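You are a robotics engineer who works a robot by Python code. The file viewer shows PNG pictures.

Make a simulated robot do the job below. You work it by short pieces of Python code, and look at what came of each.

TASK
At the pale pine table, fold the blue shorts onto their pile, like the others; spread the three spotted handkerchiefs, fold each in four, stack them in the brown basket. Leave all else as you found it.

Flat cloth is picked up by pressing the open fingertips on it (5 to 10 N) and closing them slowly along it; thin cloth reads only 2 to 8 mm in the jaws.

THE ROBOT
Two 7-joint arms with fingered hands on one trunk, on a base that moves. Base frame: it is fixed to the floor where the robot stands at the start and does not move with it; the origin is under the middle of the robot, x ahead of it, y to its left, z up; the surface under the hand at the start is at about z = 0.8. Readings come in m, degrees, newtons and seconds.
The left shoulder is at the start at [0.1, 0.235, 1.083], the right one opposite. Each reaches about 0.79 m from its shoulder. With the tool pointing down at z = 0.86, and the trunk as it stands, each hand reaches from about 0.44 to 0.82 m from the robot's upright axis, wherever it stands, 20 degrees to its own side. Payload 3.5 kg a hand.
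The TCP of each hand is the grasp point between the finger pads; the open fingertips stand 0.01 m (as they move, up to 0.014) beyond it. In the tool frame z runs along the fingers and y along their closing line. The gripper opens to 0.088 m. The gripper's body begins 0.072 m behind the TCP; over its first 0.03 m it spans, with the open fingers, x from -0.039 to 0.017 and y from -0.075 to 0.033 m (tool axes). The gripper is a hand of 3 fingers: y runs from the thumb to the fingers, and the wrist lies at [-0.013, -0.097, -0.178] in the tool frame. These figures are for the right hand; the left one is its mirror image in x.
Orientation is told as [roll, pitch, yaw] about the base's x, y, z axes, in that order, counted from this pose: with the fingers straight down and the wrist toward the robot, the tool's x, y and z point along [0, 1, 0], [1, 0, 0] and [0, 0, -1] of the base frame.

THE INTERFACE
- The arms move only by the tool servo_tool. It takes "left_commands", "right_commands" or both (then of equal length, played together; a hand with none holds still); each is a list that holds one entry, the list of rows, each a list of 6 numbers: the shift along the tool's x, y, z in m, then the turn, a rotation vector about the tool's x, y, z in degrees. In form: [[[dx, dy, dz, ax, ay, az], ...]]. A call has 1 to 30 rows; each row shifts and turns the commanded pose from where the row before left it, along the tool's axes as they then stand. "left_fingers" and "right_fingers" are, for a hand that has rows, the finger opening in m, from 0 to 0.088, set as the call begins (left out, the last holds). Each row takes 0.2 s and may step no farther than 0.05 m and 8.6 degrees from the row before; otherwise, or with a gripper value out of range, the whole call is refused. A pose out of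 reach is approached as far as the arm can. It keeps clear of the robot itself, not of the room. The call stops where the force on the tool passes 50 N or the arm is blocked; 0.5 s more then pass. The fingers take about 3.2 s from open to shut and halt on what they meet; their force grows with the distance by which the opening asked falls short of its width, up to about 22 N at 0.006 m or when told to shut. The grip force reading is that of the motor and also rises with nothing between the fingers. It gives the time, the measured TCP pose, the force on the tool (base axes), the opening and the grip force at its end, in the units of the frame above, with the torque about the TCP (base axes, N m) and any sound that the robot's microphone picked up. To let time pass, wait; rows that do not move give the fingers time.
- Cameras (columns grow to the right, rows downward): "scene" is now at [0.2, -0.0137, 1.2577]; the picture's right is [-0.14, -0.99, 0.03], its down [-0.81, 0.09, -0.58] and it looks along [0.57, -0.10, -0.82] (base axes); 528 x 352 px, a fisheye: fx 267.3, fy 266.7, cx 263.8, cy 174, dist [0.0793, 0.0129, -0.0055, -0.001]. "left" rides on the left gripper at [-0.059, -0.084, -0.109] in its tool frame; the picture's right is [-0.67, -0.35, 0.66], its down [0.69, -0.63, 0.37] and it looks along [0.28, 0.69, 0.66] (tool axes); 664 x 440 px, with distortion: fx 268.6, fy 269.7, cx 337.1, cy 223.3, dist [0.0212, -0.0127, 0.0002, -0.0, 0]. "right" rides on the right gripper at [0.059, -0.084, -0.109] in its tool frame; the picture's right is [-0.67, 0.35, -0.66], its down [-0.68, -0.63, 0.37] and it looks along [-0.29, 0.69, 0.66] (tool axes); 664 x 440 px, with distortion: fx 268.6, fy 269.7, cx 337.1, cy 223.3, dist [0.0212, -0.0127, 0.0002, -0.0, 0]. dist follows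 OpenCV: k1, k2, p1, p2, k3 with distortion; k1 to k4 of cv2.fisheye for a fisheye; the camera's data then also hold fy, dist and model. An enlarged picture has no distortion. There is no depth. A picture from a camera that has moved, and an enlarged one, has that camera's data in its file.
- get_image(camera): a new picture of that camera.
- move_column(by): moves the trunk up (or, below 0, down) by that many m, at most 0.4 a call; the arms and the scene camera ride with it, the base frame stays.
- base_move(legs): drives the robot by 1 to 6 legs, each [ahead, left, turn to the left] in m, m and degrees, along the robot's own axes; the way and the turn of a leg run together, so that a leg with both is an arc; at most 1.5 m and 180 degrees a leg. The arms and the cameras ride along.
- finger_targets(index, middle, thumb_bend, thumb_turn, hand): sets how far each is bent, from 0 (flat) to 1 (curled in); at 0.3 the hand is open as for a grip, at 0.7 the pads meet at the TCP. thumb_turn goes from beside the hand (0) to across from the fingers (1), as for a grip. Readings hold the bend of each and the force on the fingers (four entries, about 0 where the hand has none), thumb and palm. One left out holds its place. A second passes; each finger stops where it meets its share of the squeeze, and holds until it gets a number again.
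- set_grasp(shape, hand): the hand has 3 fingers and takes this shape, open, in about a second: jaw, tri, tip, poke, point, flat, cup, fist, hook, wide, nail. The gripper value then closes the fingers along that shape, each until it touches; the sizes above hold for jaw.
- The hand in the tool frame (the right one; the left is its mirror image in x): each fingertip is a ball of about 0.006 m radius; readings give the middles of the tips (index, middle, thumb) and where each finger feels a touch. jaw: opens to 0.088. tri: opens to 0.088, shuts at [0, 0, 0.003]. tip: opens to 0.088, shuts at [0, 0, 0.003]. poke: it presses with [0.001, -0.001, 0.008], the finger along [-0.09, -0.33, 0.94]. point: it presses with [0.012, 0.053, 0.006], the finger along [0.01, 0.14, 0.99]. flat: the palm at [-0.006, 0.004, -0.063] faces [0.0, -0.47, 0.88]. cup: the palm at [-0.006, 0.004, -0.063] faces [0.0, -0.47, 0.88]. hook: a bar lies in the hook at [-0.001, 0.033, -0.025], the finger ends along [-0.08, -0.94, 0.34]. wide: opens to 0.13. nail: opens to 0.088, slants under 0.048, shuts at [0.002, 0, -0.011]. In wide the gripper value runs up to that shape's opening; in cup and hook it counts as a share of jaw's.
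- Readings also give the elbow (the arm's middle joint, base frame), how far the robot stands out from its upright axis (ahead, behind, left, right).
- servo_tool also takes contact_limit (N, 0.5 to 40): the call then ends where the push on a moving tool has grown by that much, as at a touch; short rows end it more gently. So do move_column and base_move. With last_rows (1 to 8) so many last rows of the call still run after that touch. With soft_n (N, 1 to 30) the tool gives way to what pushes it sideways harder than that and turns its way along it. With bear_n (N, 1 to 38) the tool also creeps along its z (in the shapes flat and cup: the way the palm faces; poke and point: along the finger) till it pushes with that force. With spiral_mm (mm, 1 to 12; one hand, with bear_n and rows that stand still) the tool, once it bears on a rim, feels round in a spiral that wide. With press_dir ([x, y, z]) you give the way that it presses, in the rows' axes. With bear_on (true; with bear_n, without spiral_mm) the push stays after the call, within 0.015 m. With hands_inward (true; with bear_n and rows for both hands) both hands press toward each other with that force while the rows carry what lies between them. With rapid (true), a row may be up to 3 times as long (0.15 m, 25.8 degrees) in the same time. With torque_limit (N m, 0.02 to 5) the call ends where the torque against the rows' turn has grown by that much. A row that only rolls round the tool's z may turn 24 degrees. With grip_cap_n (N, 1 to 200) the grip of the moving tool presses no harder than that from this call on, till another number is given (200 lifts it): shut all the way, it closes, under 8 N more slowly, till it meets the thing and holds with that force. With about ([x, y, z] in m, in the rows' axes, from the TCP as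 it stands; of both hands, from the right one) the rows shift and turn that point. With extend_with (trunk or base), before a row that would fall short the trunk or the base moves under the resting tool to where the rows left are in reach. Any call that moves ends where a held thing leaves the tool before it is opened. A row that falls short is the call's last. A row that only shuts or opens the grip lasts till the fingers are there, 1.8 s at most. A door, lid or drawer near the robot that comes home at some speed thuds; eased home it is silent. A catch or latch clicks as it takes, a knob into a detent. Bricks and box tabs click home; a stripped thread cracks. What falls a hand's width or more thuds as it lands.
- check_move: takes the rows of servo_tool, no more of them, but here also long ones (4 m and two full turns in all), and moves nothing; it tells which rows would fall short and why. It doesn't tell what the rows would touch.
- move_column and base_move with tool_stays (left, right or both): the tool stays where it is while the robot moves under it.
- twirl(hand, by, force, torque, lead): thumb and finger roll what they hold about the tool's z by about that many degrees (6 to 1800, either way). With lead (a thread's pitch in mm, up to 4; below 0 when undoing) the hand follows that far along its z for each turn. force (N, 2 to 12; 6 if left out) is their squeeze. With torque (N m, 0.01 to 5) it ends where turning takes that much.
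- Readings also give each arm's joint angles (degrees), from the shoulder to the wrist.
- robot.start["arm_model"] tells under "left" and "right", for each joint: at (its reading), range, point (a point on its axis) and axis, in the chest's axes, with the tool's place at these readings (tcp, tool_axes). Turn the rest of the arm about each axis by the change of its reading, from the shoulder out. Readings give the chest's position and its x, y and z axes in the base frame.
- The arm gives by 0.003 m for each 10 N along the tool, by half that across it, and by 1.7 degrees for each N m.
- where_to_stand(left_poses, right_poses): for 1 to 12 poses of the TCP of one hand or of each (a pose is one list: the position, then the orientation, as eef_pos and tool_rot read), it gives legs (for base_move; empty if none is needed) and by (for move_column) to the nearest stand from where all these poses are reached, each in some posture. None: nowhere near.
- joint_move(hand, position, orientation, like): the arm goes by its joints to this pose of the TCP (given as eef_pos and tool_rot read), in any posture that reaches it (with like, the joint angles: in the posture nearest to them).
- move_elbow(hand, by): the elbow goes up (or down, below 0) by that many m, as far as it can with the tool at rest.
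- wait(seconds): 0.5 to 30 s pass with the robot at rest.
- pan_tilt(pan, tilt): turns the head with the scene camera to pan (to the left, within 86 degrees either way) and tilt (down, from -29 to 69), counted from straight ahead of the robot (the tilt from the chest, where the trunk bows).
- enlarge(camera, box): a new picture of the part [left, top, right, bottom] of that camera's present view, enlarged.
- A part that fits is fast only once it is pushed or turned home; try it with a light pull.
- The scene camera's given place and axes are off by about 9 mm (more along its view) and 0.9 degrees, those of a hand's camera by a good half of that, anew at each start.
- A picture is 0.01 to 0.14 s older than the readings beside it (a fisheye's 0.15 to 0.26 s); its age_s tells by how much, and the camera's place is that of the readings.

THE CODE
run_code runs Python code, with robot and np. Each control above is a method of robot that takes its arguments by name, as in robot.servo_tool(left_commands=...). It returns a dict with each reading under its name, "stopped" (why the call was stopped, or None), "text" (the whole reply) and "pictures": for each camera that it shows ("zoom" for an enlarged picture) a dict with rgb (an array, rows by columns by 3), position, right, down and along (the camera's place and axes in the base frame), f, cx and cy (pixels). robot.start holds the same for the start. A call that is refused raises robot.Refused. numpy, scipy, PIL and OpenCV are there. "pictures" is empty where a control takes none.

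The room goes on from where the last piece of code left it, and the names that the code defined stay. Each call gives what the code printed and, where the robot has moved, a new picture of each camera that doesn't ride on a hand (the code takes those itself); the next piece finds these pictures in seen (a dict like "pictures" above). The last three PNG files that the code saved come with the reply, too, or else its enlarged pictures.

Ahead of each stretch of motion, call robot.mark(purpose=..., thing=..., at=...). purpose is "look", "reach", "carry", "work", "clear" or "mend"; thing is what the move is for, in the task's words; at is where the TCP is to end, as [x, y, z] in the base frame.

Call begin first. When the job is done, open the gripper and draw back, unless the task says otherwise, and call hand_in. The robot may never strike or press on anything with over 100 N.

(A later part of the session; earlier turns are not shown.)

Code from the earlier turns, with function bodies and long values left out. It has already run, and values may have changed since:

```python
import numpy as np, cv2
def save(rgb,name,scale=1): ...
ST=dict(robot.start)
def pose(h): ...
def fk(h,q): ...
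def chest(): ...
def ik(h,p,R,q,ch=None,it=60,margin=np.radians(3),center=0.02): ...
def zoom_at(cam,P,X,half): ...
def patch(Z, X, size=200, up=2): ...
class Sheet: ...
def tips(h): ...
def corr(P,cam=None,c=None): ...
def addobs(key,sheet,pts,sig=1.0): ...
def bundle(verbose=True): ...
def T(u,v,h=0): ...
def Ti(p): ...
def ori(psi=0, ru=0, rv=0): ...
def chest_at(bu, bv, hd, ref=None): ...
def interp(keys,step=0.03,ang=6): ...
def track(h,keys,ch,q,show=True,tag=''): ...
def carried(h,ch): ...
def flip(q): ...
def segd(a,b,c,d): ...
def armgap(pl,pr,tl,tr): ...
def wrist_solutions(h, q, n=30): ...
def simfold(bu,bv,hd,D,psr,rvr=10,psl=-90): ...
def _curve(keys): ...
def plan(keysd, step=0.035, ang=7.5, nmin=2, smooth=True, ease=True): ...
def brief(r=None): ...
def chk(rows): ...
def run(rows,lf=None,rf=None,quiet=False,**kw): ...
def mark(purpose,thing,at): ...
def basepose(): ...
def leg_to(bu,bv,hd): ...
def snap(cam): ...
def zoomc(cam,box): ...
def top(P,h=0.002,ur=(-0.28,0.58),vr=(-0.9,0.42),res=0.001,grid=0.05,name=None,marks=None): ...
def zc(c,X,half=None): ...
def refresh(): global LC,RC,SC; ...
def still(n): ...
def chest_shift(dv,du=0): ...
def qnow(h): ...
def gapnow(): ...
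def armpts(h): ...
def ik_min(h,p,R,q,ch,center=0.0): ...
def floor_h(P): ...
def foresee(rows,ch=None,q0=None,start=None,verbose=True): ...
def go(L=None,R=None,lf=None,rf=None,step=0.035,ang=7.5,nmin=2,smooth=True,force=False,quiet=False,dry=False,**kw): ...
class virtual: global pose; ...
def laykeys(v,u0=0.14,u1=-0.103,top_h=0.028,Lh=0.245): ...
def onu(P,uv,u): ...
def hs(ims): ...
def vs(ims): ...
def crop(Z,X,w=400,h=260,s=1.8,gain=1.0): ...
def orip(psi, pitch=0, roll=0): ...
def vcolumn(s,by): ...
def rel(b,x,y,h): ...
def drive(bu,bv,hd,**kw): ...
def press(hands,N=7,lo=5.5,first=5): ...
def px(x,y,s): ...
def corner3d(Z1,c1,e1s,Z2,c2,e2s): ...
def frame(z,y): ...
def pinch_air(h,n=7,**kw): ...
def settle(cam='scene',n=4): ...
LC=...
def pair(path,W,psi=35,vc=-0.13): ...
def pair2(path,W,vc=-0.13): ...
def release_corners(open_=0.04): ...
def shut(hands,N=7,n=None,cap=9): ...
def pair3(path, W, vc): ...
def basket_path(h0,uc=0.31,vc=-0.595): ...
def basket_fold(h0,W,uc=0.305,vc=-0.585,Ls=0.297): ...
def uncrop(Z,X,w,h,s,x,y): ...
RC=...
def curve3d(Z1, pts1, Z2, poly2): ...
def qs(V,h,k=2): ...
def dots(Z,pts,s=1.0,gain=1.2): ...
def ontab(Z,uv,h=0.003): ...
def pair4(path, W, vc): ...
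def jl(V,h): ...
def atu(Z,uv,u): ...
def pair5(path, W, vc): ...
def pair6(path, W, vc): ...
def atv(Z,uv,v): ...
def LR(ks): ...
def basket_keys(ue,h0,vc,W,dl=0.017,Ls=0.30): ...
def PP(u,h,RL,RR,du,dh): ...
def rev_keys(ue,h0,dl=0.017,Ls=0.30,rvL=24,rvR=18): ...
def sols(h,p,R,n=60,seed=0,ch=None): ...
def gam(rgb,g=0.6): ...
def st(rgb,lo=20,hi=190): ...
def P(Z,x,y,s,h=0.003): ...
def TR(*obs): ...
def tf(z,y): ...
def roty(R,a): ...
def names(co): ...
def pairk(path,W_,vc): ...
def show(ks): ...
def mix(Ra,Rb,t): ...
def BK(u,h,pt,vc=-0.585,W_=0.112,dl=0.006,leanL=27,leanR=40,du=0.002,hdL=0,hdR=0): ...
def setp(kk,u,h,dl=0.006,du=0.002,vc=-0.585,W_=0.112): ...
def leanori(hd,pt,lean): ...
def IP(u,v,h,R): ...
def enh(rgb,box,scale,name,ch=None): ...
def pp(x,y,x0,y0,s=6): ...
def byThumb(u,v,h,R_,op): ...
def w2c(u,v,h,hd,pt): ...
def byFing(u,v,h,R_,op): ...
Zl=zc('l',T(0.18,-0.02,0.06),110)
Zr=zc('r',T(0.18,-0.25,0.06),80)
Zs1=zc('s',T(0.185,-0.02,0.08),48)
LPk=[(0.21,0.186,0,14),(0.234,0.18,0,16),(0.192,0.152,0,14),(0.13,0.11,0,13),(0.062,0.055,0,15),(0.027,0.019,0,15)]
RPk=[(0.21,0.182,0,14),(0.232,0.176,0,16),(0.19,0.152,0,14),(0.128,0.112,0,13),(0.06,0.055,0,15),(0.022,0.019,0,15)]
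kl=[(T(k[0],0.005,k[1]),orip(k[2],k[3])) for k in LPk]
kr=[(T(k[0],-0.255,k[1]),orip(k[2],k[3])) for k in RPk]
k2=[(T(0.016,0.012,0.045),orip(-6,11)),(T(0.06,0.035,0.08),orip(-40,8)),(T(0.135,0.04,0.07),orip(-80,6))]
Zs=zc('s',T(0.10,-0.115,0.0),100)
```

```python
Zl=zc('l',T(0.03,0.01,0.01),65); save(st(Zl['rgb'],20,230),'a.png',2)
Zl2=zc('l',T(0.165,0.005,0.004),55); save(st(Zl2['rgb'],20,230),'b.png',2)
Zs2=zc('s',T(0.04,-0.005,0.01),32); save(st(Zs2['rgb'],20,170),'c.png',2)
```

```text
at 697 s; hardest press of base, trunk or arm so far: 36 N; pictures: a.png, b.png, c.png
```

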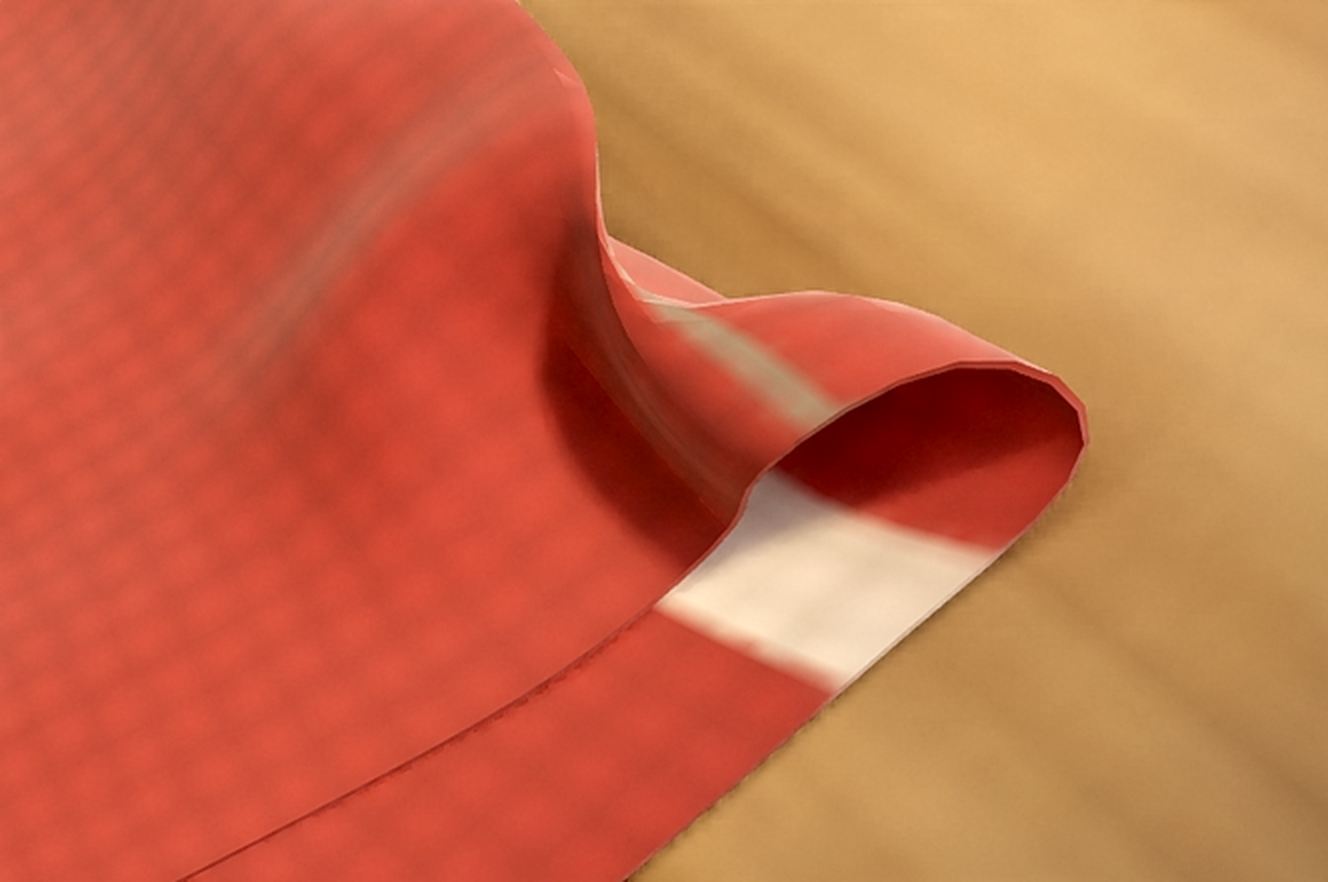

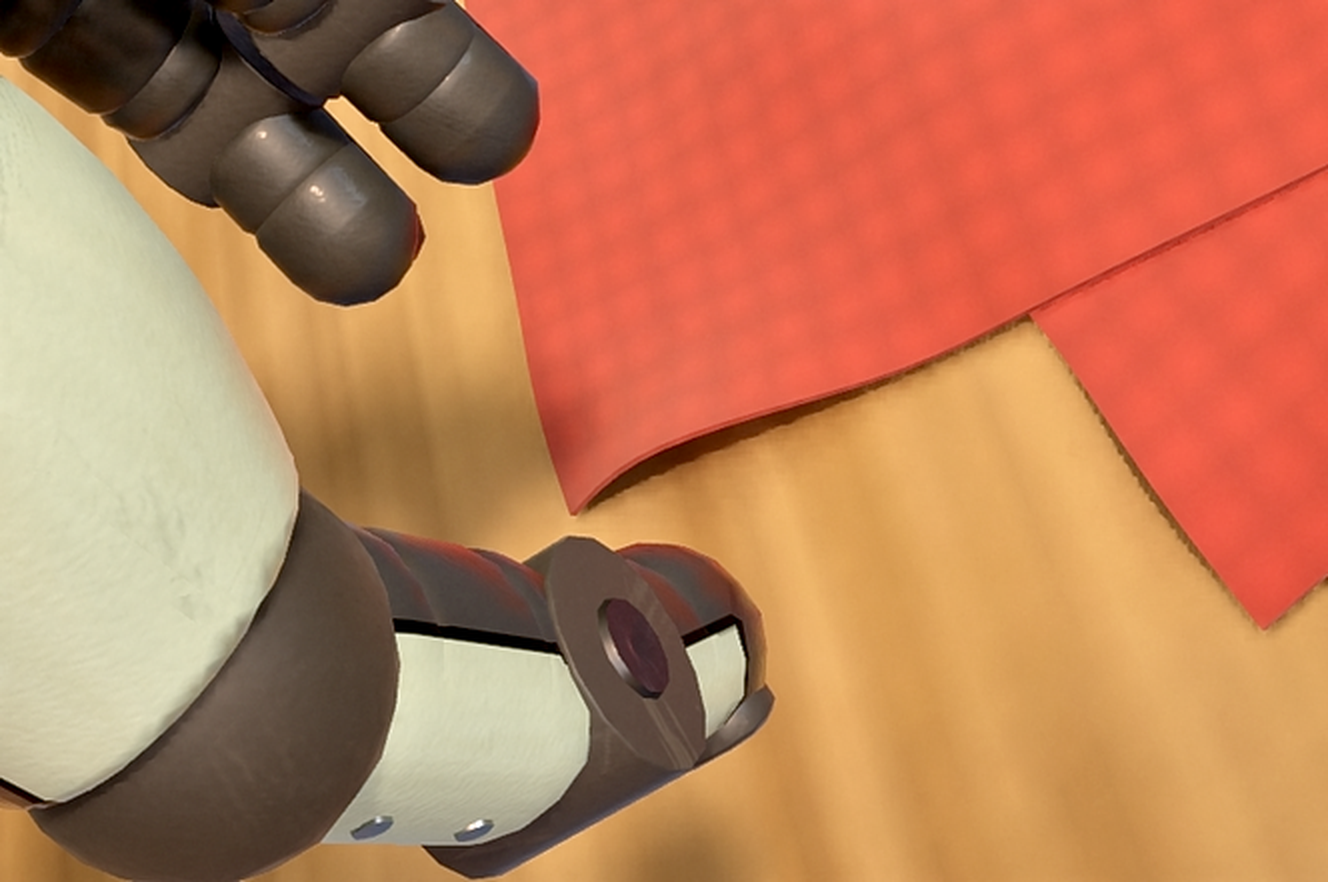

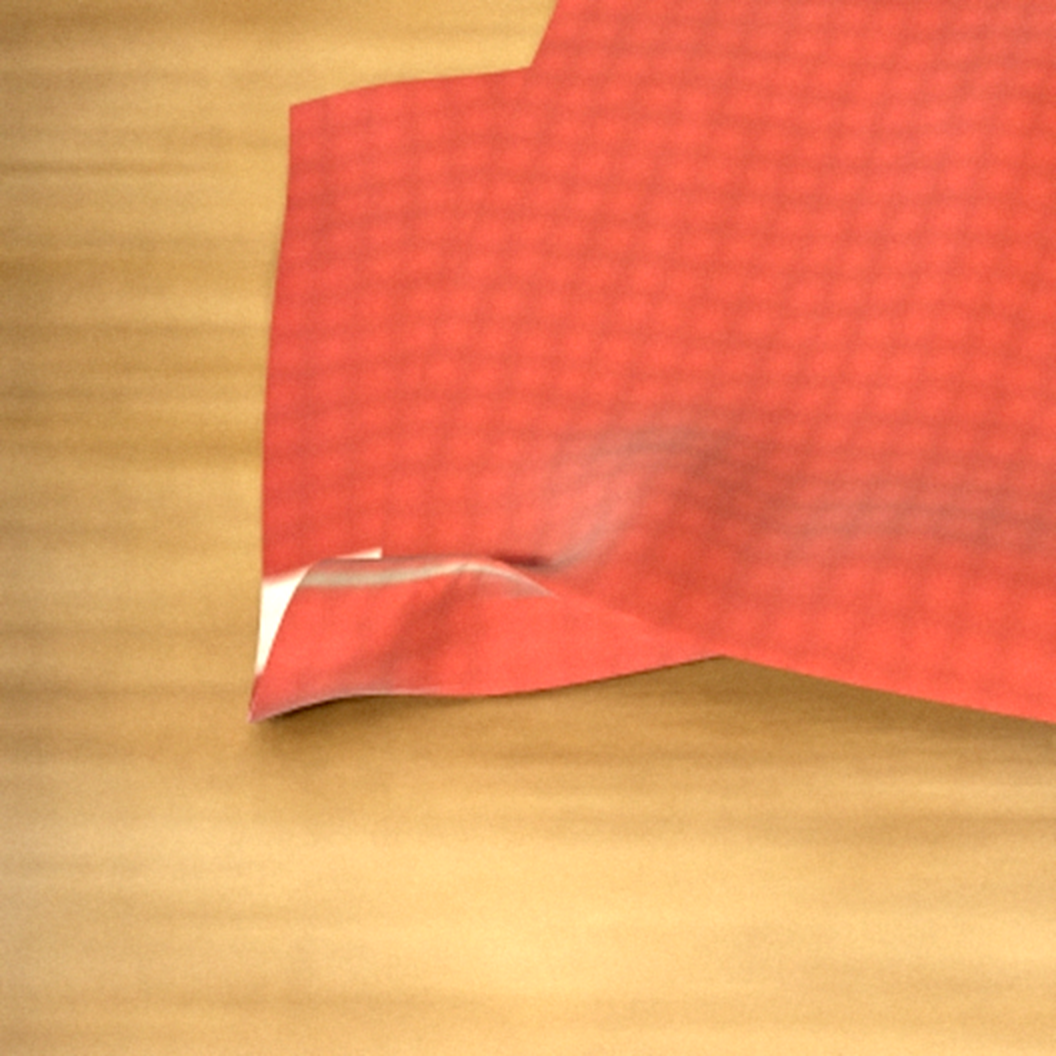

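```python
print('top corner',P(Zl2,573,516,2,0.001),'edge',P(Zl2,800,402,2,0.003),'bottom corner',P(Zl2,1265,629,2,0.001))
Rp=orip(-93,1.3)
k2=[(T(0.157,0.012,0.035),orip(-90,2.5)),(T(0.160,0.003,0.0145),Rp)]
mark('mend','red handkerchief',k2[-1][0])
go(L=k2,lf=0.03,step=0.018,quiet=True)
press(('left',),5,lo=3.5,first=4)
print(np.round([Ti(t) for t in tips('left')],4),ST['left_finger forces'])
Zl=zc('l',T(0.16,0.003,0.006),70); save(st(Zl['rgb'],20,230),'a.png',1.5)
```

```text
top corner [0.1803 0.0049 0.001 ] edge [0.1484 0.0094 0.003 ] bottom corner [0.115  0.0505 0.001 ]
pressed [('left', 4.5, 0.0112)]
[[ 0.1558 -0.018   0.0086]
 [ 0.1695 -0.0189  0.0086]
 [ 0.1632  0.0247  0.0078]] [0.0, 0.0, 0.1, 0.0, 3.1, 0.0]
at 700 s; hardest press of base, trunk or arm so far: 36 N; pictures: scene, a.png
```

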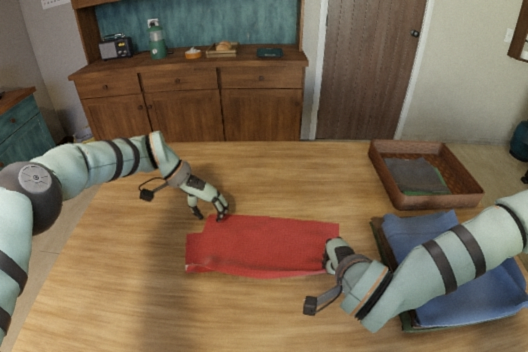

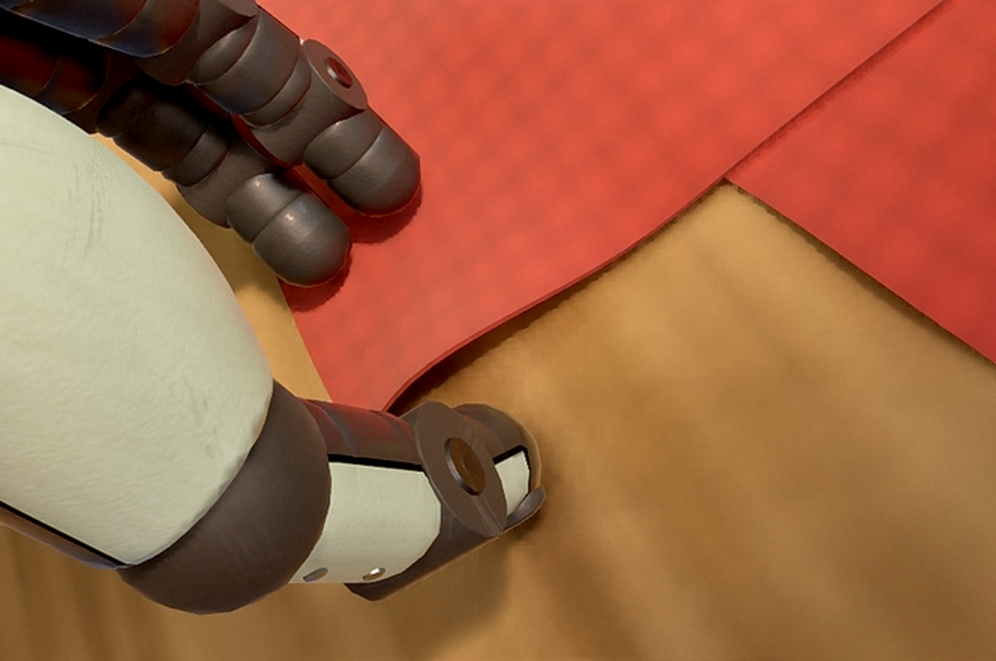

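```python
shut(('left',),7,cap=9)
Zl=zc('l',T(0.16,0.003,0.008),70); save(st(Zl['rgb'],20,230),'a.png',1.5)
Zs=zc('s',T(0.10,-0.115,0.0),100)
top(Zs,h=0.003,ur=(-0.04,0.26),vr=(-0.35,0.09),res=0.0005,name='b.png')
```

```text
left grip 9.1 F [0.7, 1.3, 2.6] tip gap 0.0024 [0.0075 0.0086] [[-0.0061, -0.0017, 0.0016], [0.0089, -0.0039, 0.0028], [0.0004, -0.0052, 0.0029]] None
at 704 s; hardest press of base, trunk or arm so far: 36 N; pictures: scene, a.png, b.png
```

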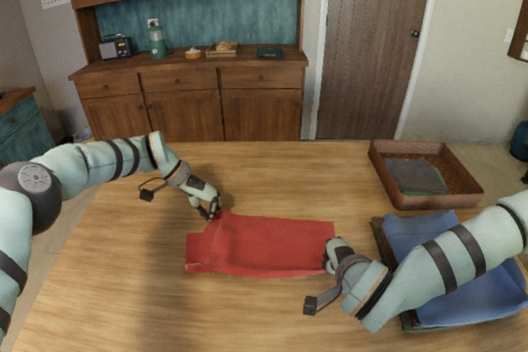

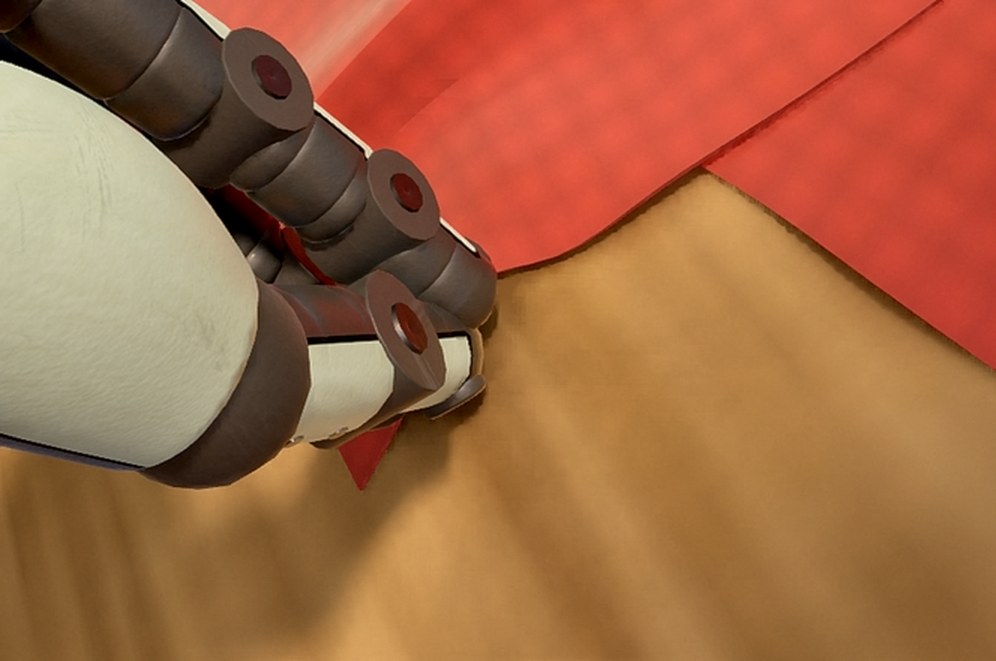

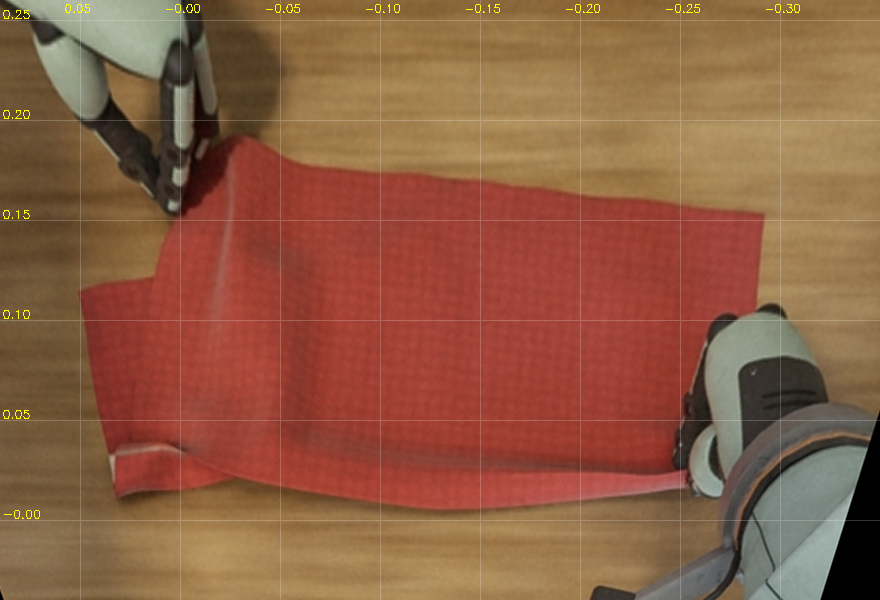

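```python
go(L=[(T(0.158,0.004,0.036),orip(-92,2))],step=0.012,quiet=True)
t_=tips('left'); print(np.linalg.norm(t_[:2]-t_[2],axis=1))
Zl=zc('l',T(0.16,-0.01,0.012),90); save(st(Zl['rgb'],20,230),'a.png',2)
Zs=zc('s',T(0.15,-0.01,0.015),32); save(st(Zs['rgb'],20,170),'b.png',2)
```

```text
[0.009  0.0114]
at 707 s; hardest press of base, trunk or arm so far: 36 N; pictures: scene, a.png, b.png
```

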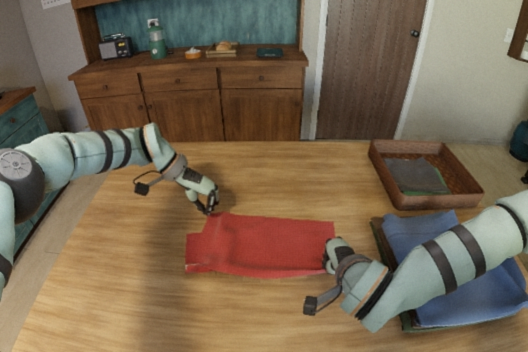

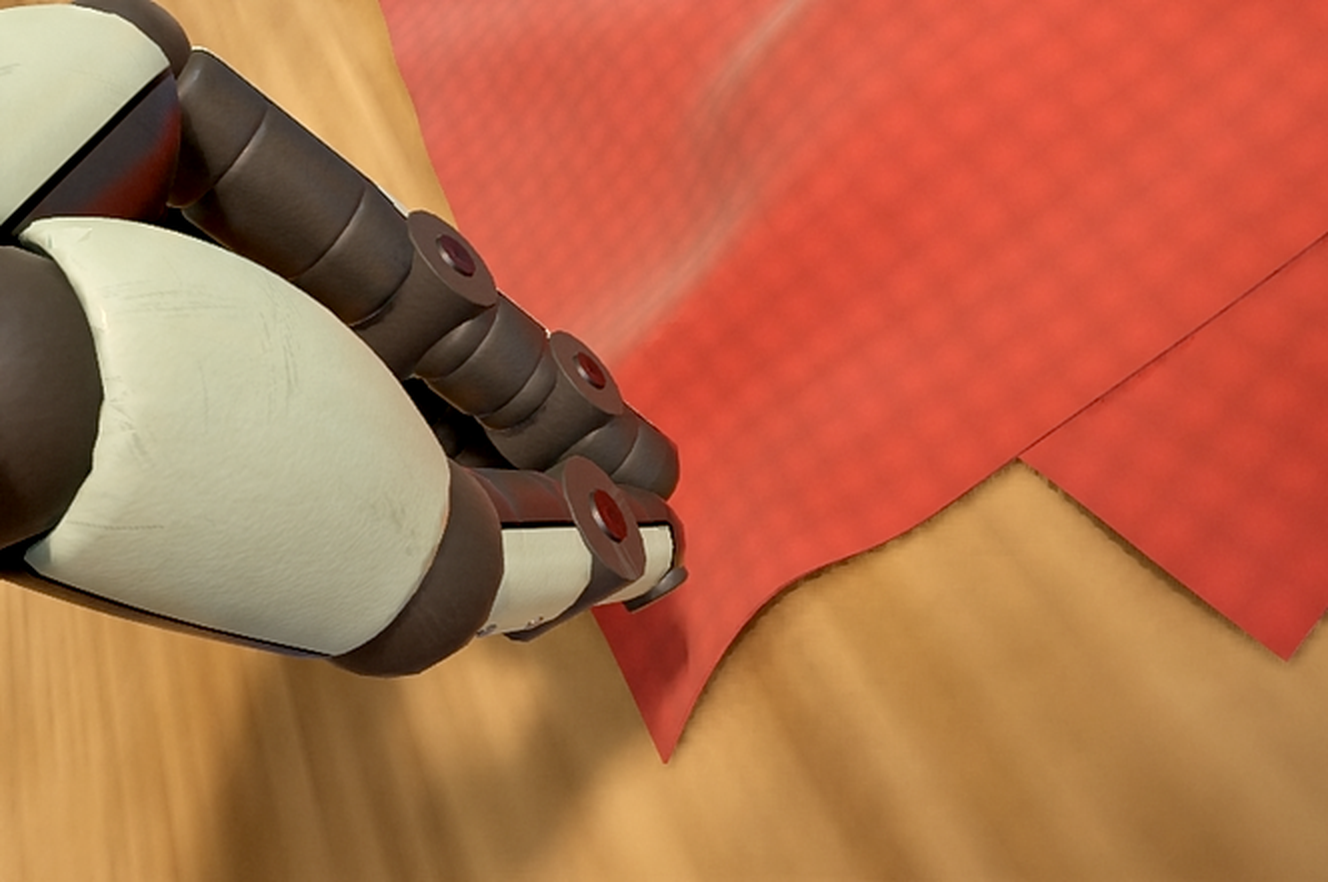

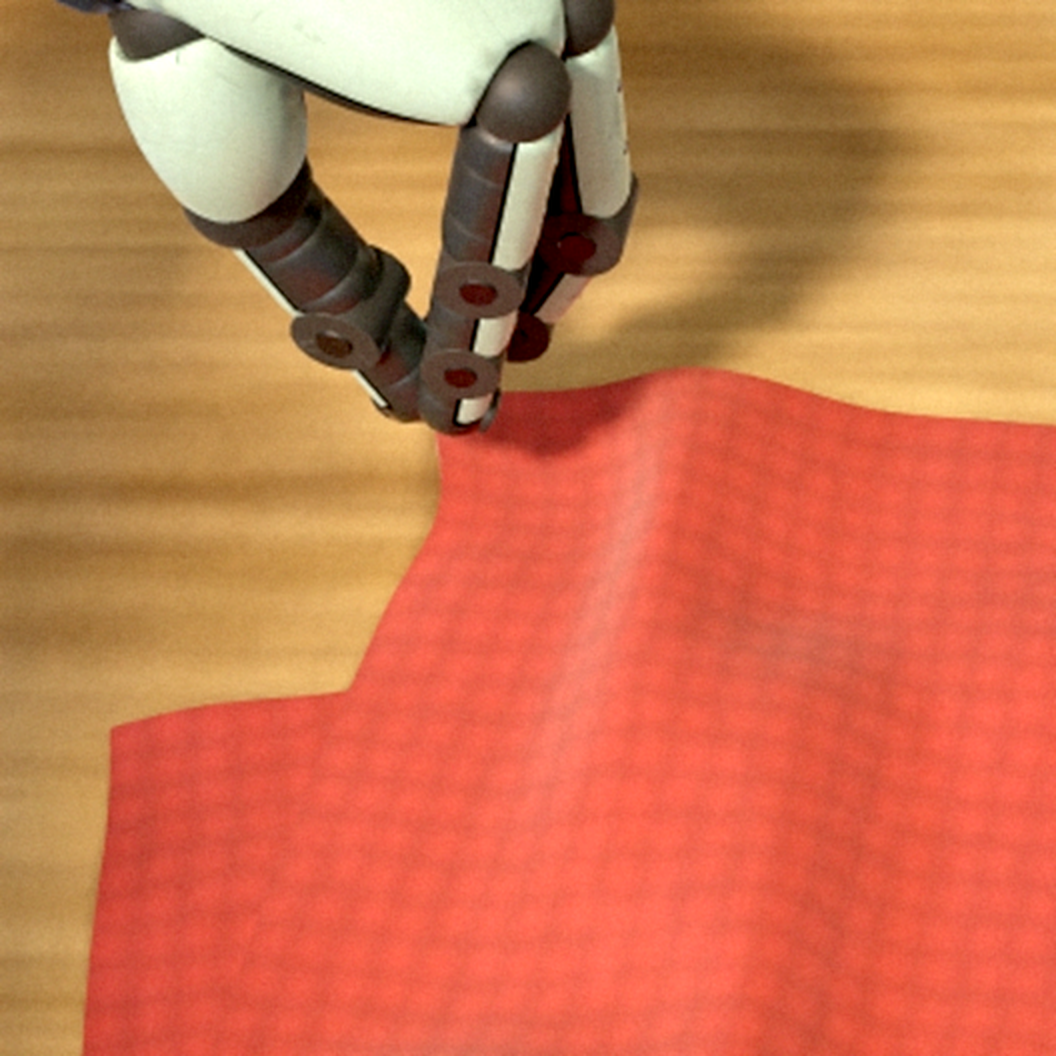

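```python
for h in (0.006,0.01,0.014,0.018): print(h,P(Zs,700,368,2,h))
print('far edge',P(Zs,520,392,2,0.001),P(Zs,900,412,2,0.001),P(Zs,1040,424,2,0.001))
print('left edge',[np.round(P(Zl,x,y,2,0.002),4) for x,y in [(666,764),(720,665),(790,585),(900,535),(1018,458)]])
print('bottom corner',P(Zl,1287,660,2,0.001))
```

```text
0.006 [ 0.1846 -0.0295  0.006 ]
0.01 [ 0.1808 -0.0304  0.01  ]
0.014 [ 0.1771 -0.0312  0.014 ]
0.018 [ 0.1734 -0.0321  0.018 ]
far edge [0.1839 0.0005 0.001 ] [ 0.1795 -0.0623  0.001 ] [ 0.1769 -0.0853  0.001 ]
left edge [array([0.1833, 0.0147, 0.002 ]), array([0.1697, 0.0093, 0.002 ]), array([0.1555, 0.0076, 0.002 ]), array([0.1397, 0.0127, 0.002 ]), array([0.1225, 0.0156, 0.002 ])]
bottom corner [0.1154 0.0502 0.001 ]
at 707 s; hardest press of base, trunk or arm so far: 36 N; pictures: none, as the robot has not moved
```

```python
mark('mend','red handkerchief',T(0.163,-0.027,0.0145))
go(L=[(T(0.161,-0.015,0.037),orip(-93,1))],lf=0.04,nmin=5,quiet=True)
go(L=[(T(0.163,-0.027,0.026),orip(-93,0.1)),(T(0.163,-0.027,0.0145),orip(-93,0.1))],step=0.012,quiet=True)
press(('left',),8,lo=6.5,first=5)
print(np.round([Ti(t) for t in tips('left')],4))
shut(('left',),8,cap=9)
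Zl=zc('l',T(0.163,-0.027,0.012),80); save(st(Zl['rgb'],20,230),'a.png',1.5)
Zs=zc('s',T(0.15,-0.02,0.015),32); save(st(Zs['rgb'],20,170),'b.png',2)
```

```text
pressed [('left', 9.2, 0.0109)]
[[ 0.1569 -0.0523  0.0086]
 [ 0.171  -0.0528  0.009 ]
 [ 0.1647 -0.0013  0.0087]]
left grip 9.1 F [-0.8, -0.1, 7.9] tip gap 0.0088 [0.0126 0.0113] [[-0.0058, 0.0033, 0.0037], [0.0097, 0.0007, 0.0037], [0.0015, -0.0068, 0.0017]] None
at 717 s; hardest press of base, trunk or arm so far: 36 N; pictures: scene, a.png, b.png
```

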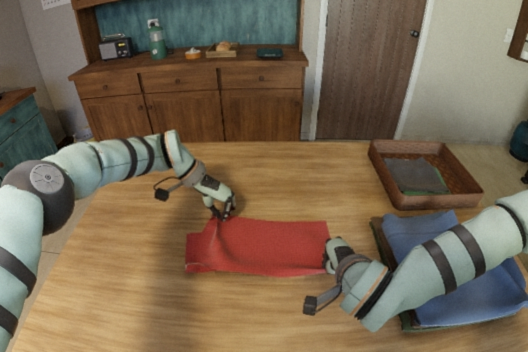

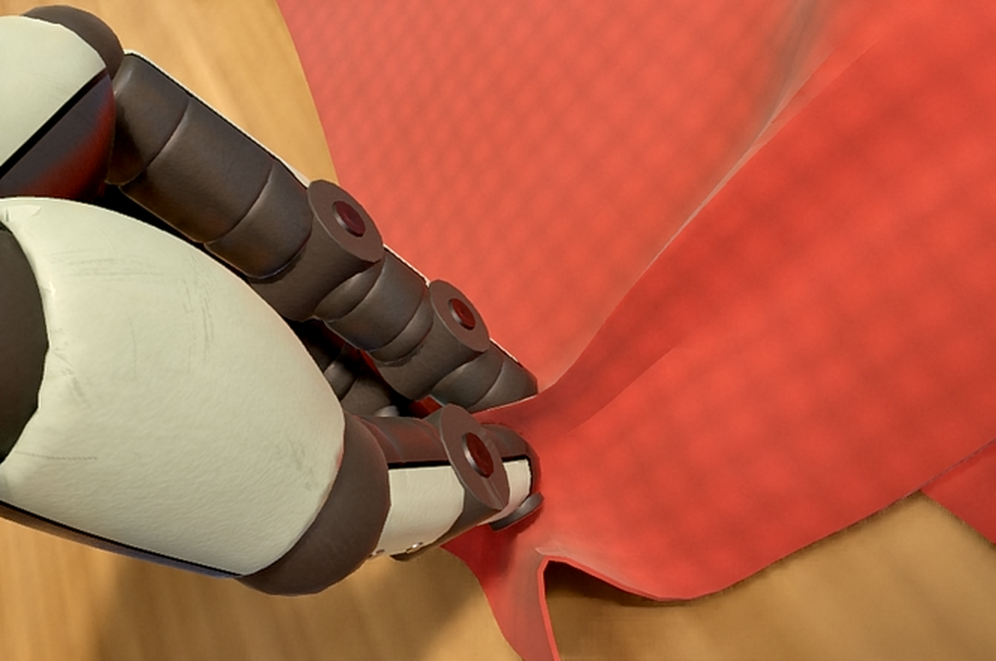

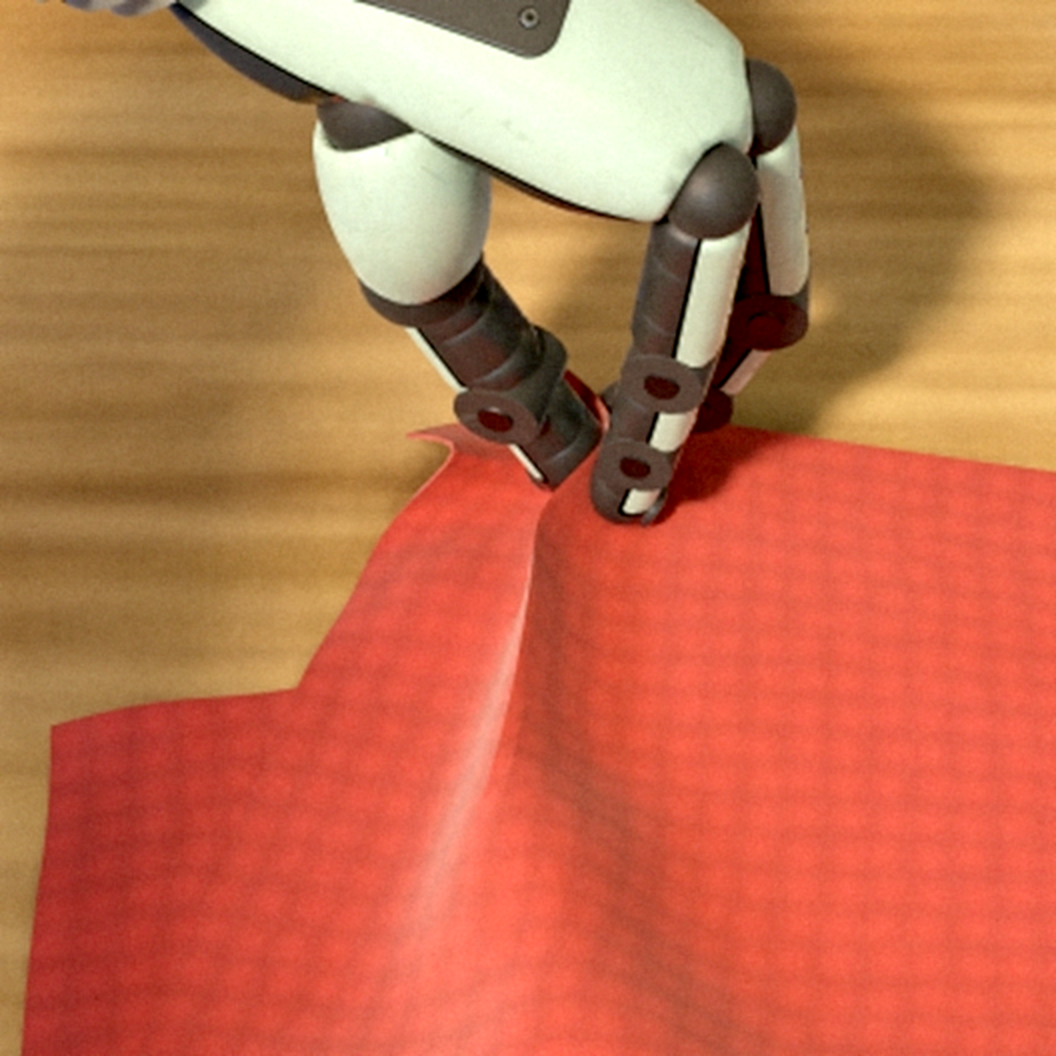

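```python
k2=[(T(0.145,-0.028,0.055),orip(-91,2)),(T(0.085,-0.03,0.108),orip(-85,4)),(T(0.015,-0.032,0.13),orip(-78,5)),(T(-0.042,-0.036,0.122),orip(-72,5))]
pr=pose('right')[0]
print([round(float(np.linalg.norm(k[0]-pr)),3) for k in k2])
mark('mend','red handkerchief',k2[-1][0])
go(L=k2,step=0.02)
t_=tips('left'); print(np.linalg.norm(t_[:2]-t_[2],axis=1))
refresh()
Zs=zc('s',T(0.06,-0.10,0.03),125); save(st(Zs['rgb'],10,190),'a.png',2)
save(st(LC['rgb'],5,200),'b.png',1.5); save(st(RC['rgb'],5,200),'c.png',1.5)
```

```text
[0.261, 0.25, 0.25, 0.251]
l uvh [-0.0431 -0.0338  0.1182] rpy [ -0.4  -4.6 -72.6] F [2.3, 1.1, 2.3] open 0.0 grip 9.3 ff [0.0, 0.1, 0.0, 0.0, 0.0, 0.0] q [ 144   64 -140  126  -13   11  112]
r uvh [ 0.0226 -0.255   0.0189] rpy [  0.  -14.8   0.1] F [-1.4, -0.4, -0.1] open 0.0 grip 8.7 ff [0.1, 0.0, 0.0, 0.1, 0.0, 0.0] q [ 101   57 -107  130   49  -92  145]
t 720.5 base [0.0849, -0.1345, -7.1] chest [0.1317, -0.1403, 1.0784]
   left joints allow a turn about the tool's z of : [360.0, -160.0]
   hardest press of base, trunk or arm so far : 36 N
   stops so far : 2
[0.0106 0.0125]
at 721 s; hardest press of base, trunk or arm so far: 36 N; pictures: scene, a.png, b.png, c.png
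```

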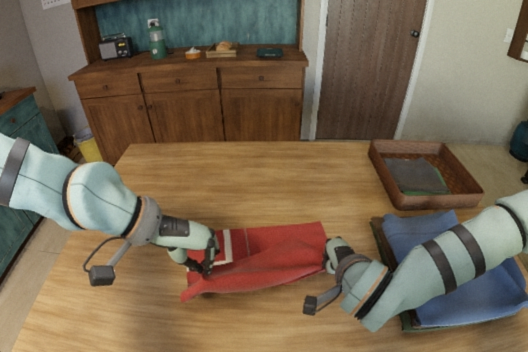

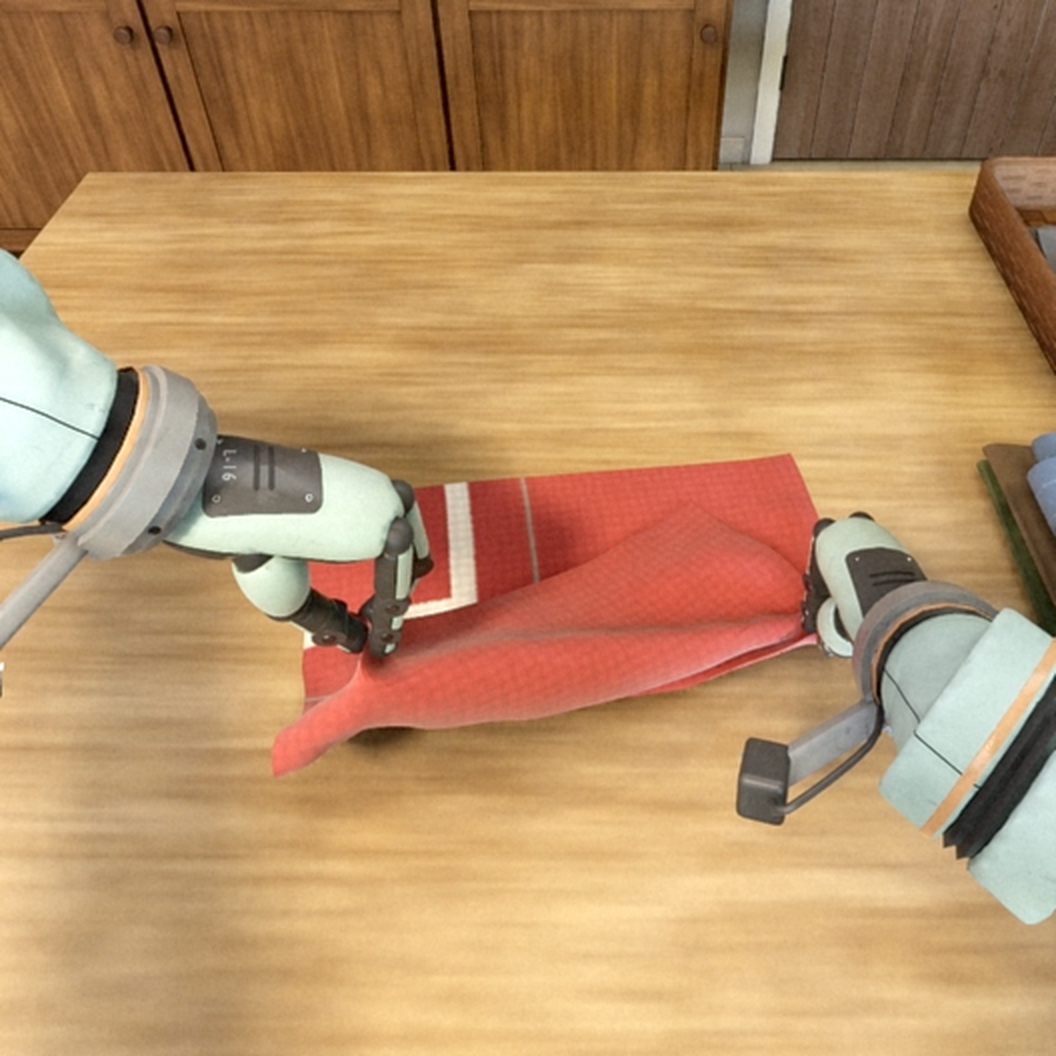

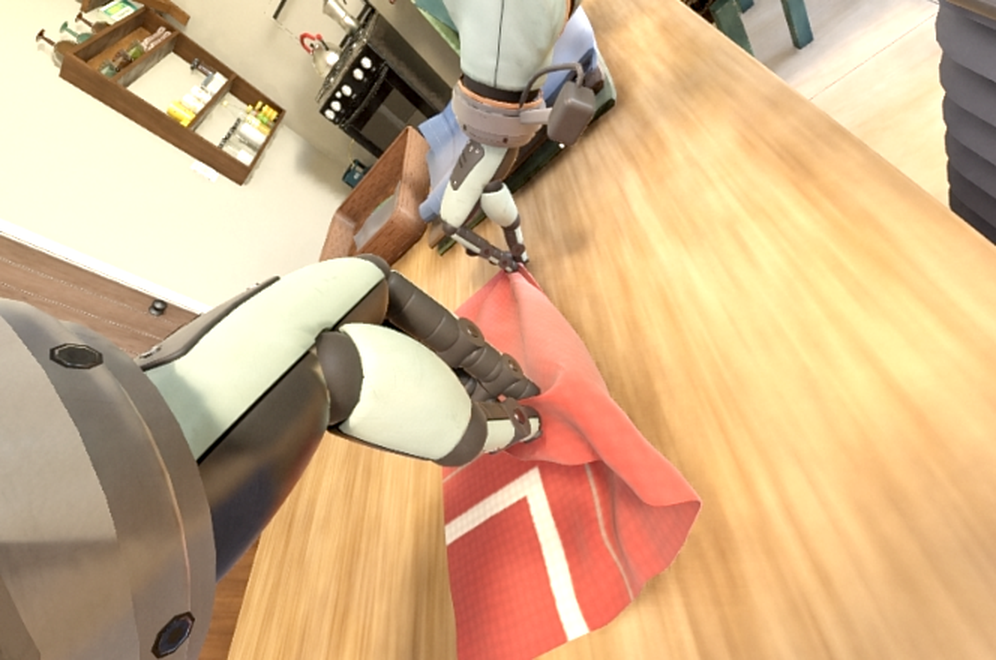

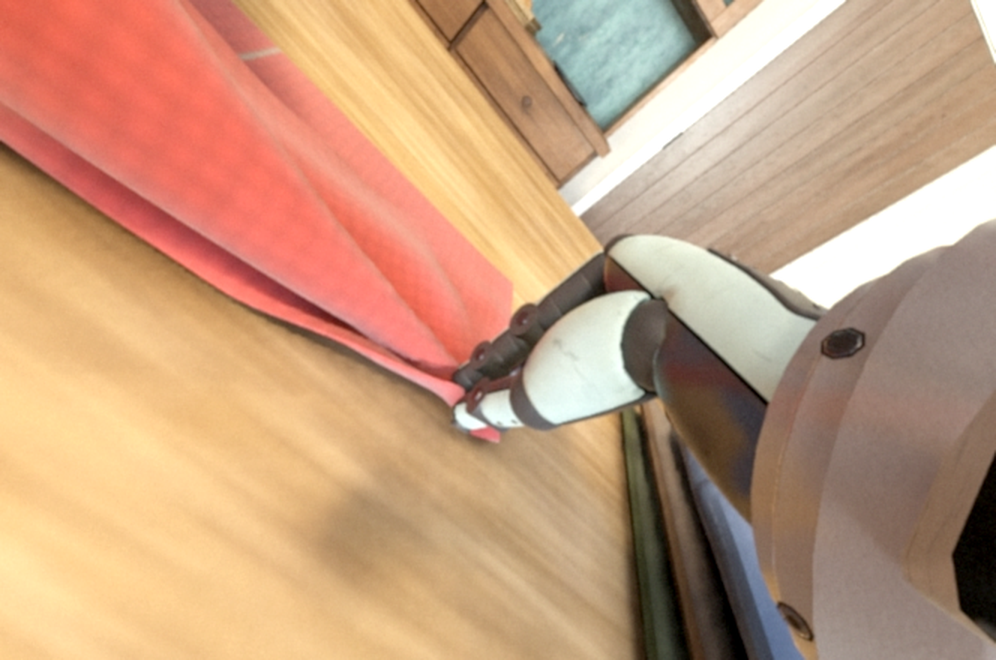

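```python
k2=[(T(-0.005,-0.036,0.116),orip(-76,5)),(T(0.045,-0.032,0.088),orip(-80,4)),(T(0.088,-0.025,0.048),orip(-82,3))]
print([round(float(np.linalg.norm(k[0]-pr)),3) for k in k2])
mark('mend','red handkerchief',T(0.106,-0.014,0.018))
go(L=k2,step=0.02,quiet=True)
refresh()
Zs=zc('s',T(0.06,-0.115,0.0),110)
top(Zs,h=0.003,ur=(-0.08,0.22),vr=(-0.35,0.09),res=0.0005,name='a.png')
save(st(LC['rgb'],5,200),'b.png',1.5); save(st(RC['rgb'],5,200),'c.png',1.5)
```

```text
[0.241, 0.235, 0.241]
at 723 s; hardest press of base, trunk or arm so far: 36 N; pictures: scene, a.png, b.png, c.png
```

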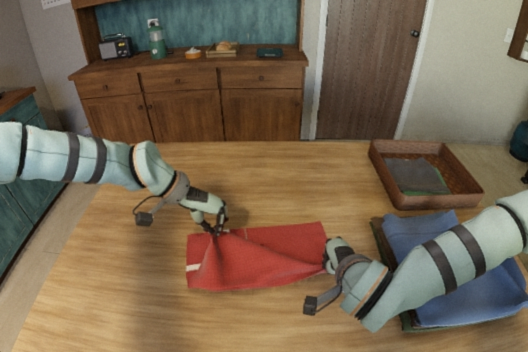

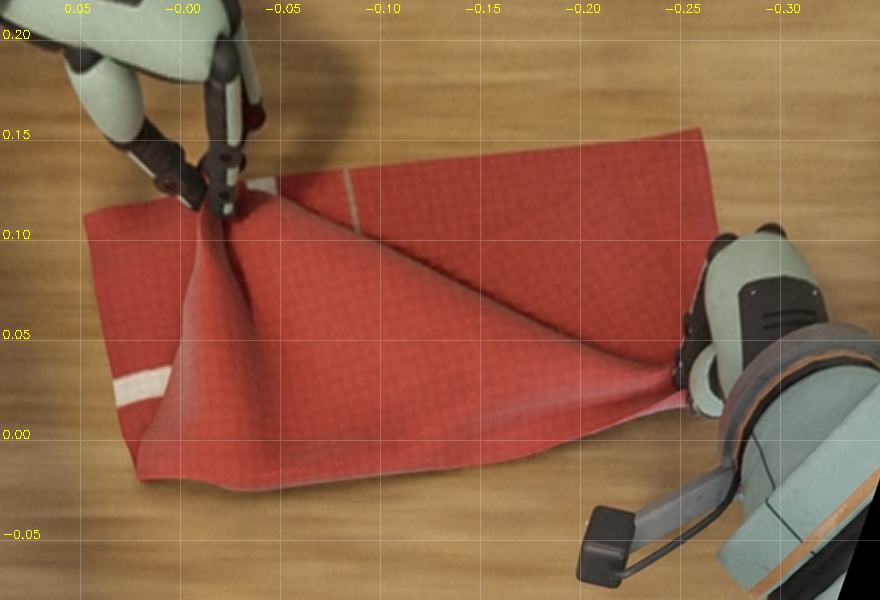

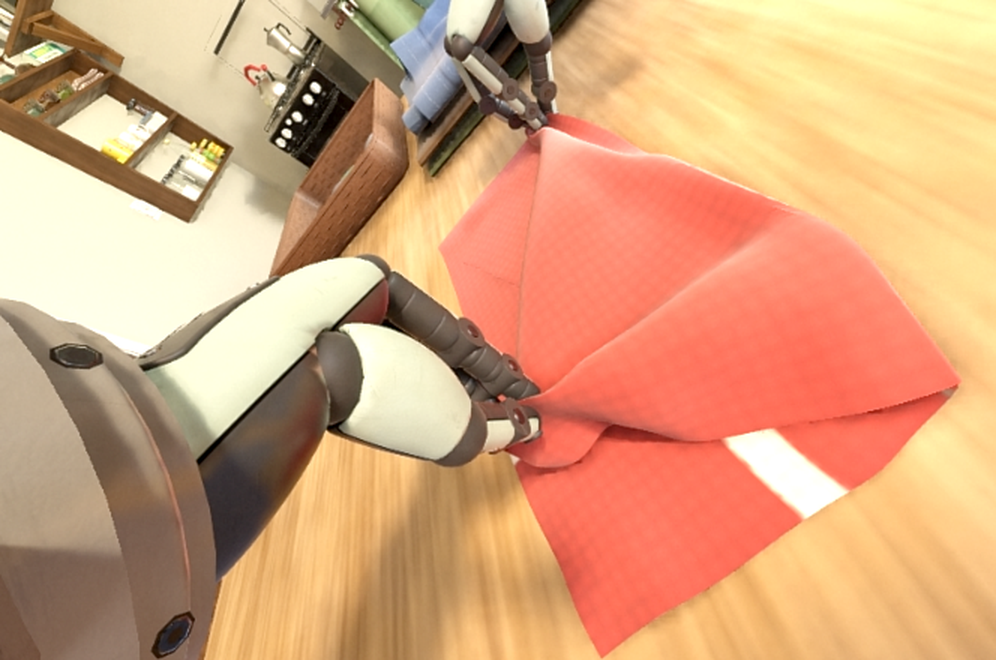

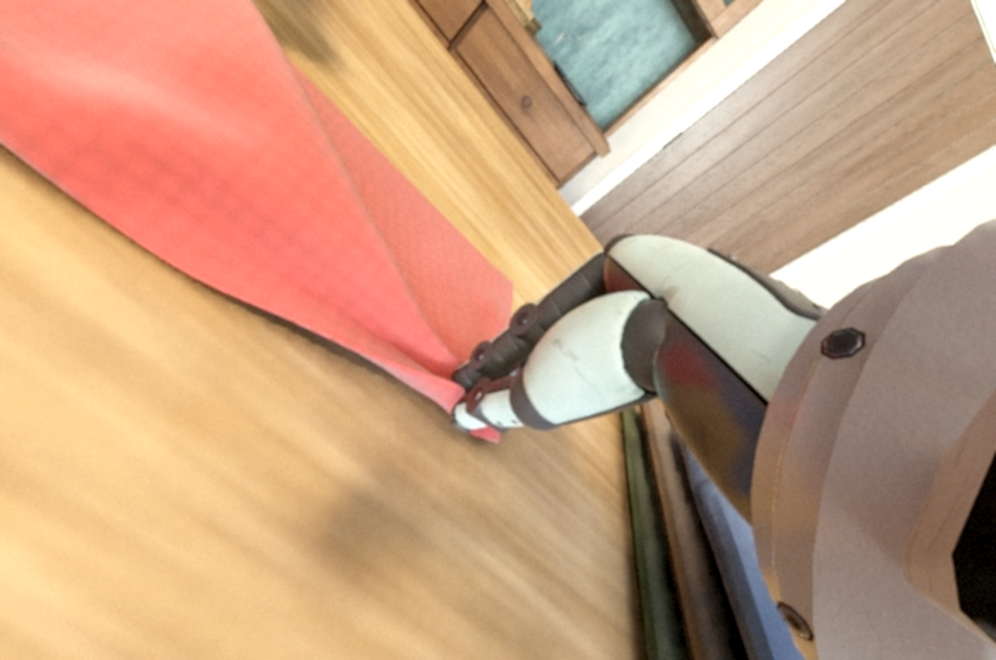

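```python
Zl=zc('l',T(0.07,-0.01,0.02),100); save(st(Zl['rgb'],10,220),'a.png',2)
Zs2=zc('s',T(0.06,-0.005,0.02),42); save(st(Zs2['rgb'],10,170),'b.png',2)
Zs3=zc('s',T(0.09,-0.19,0.005),45); enh(Zs3['rgb'],(0,0,528,528),2,'c.png',0)
```

```text
at 723 s; hardest press of base, trunk or arm so far: 36 N; pictures: a.png, b.png, c.png
```

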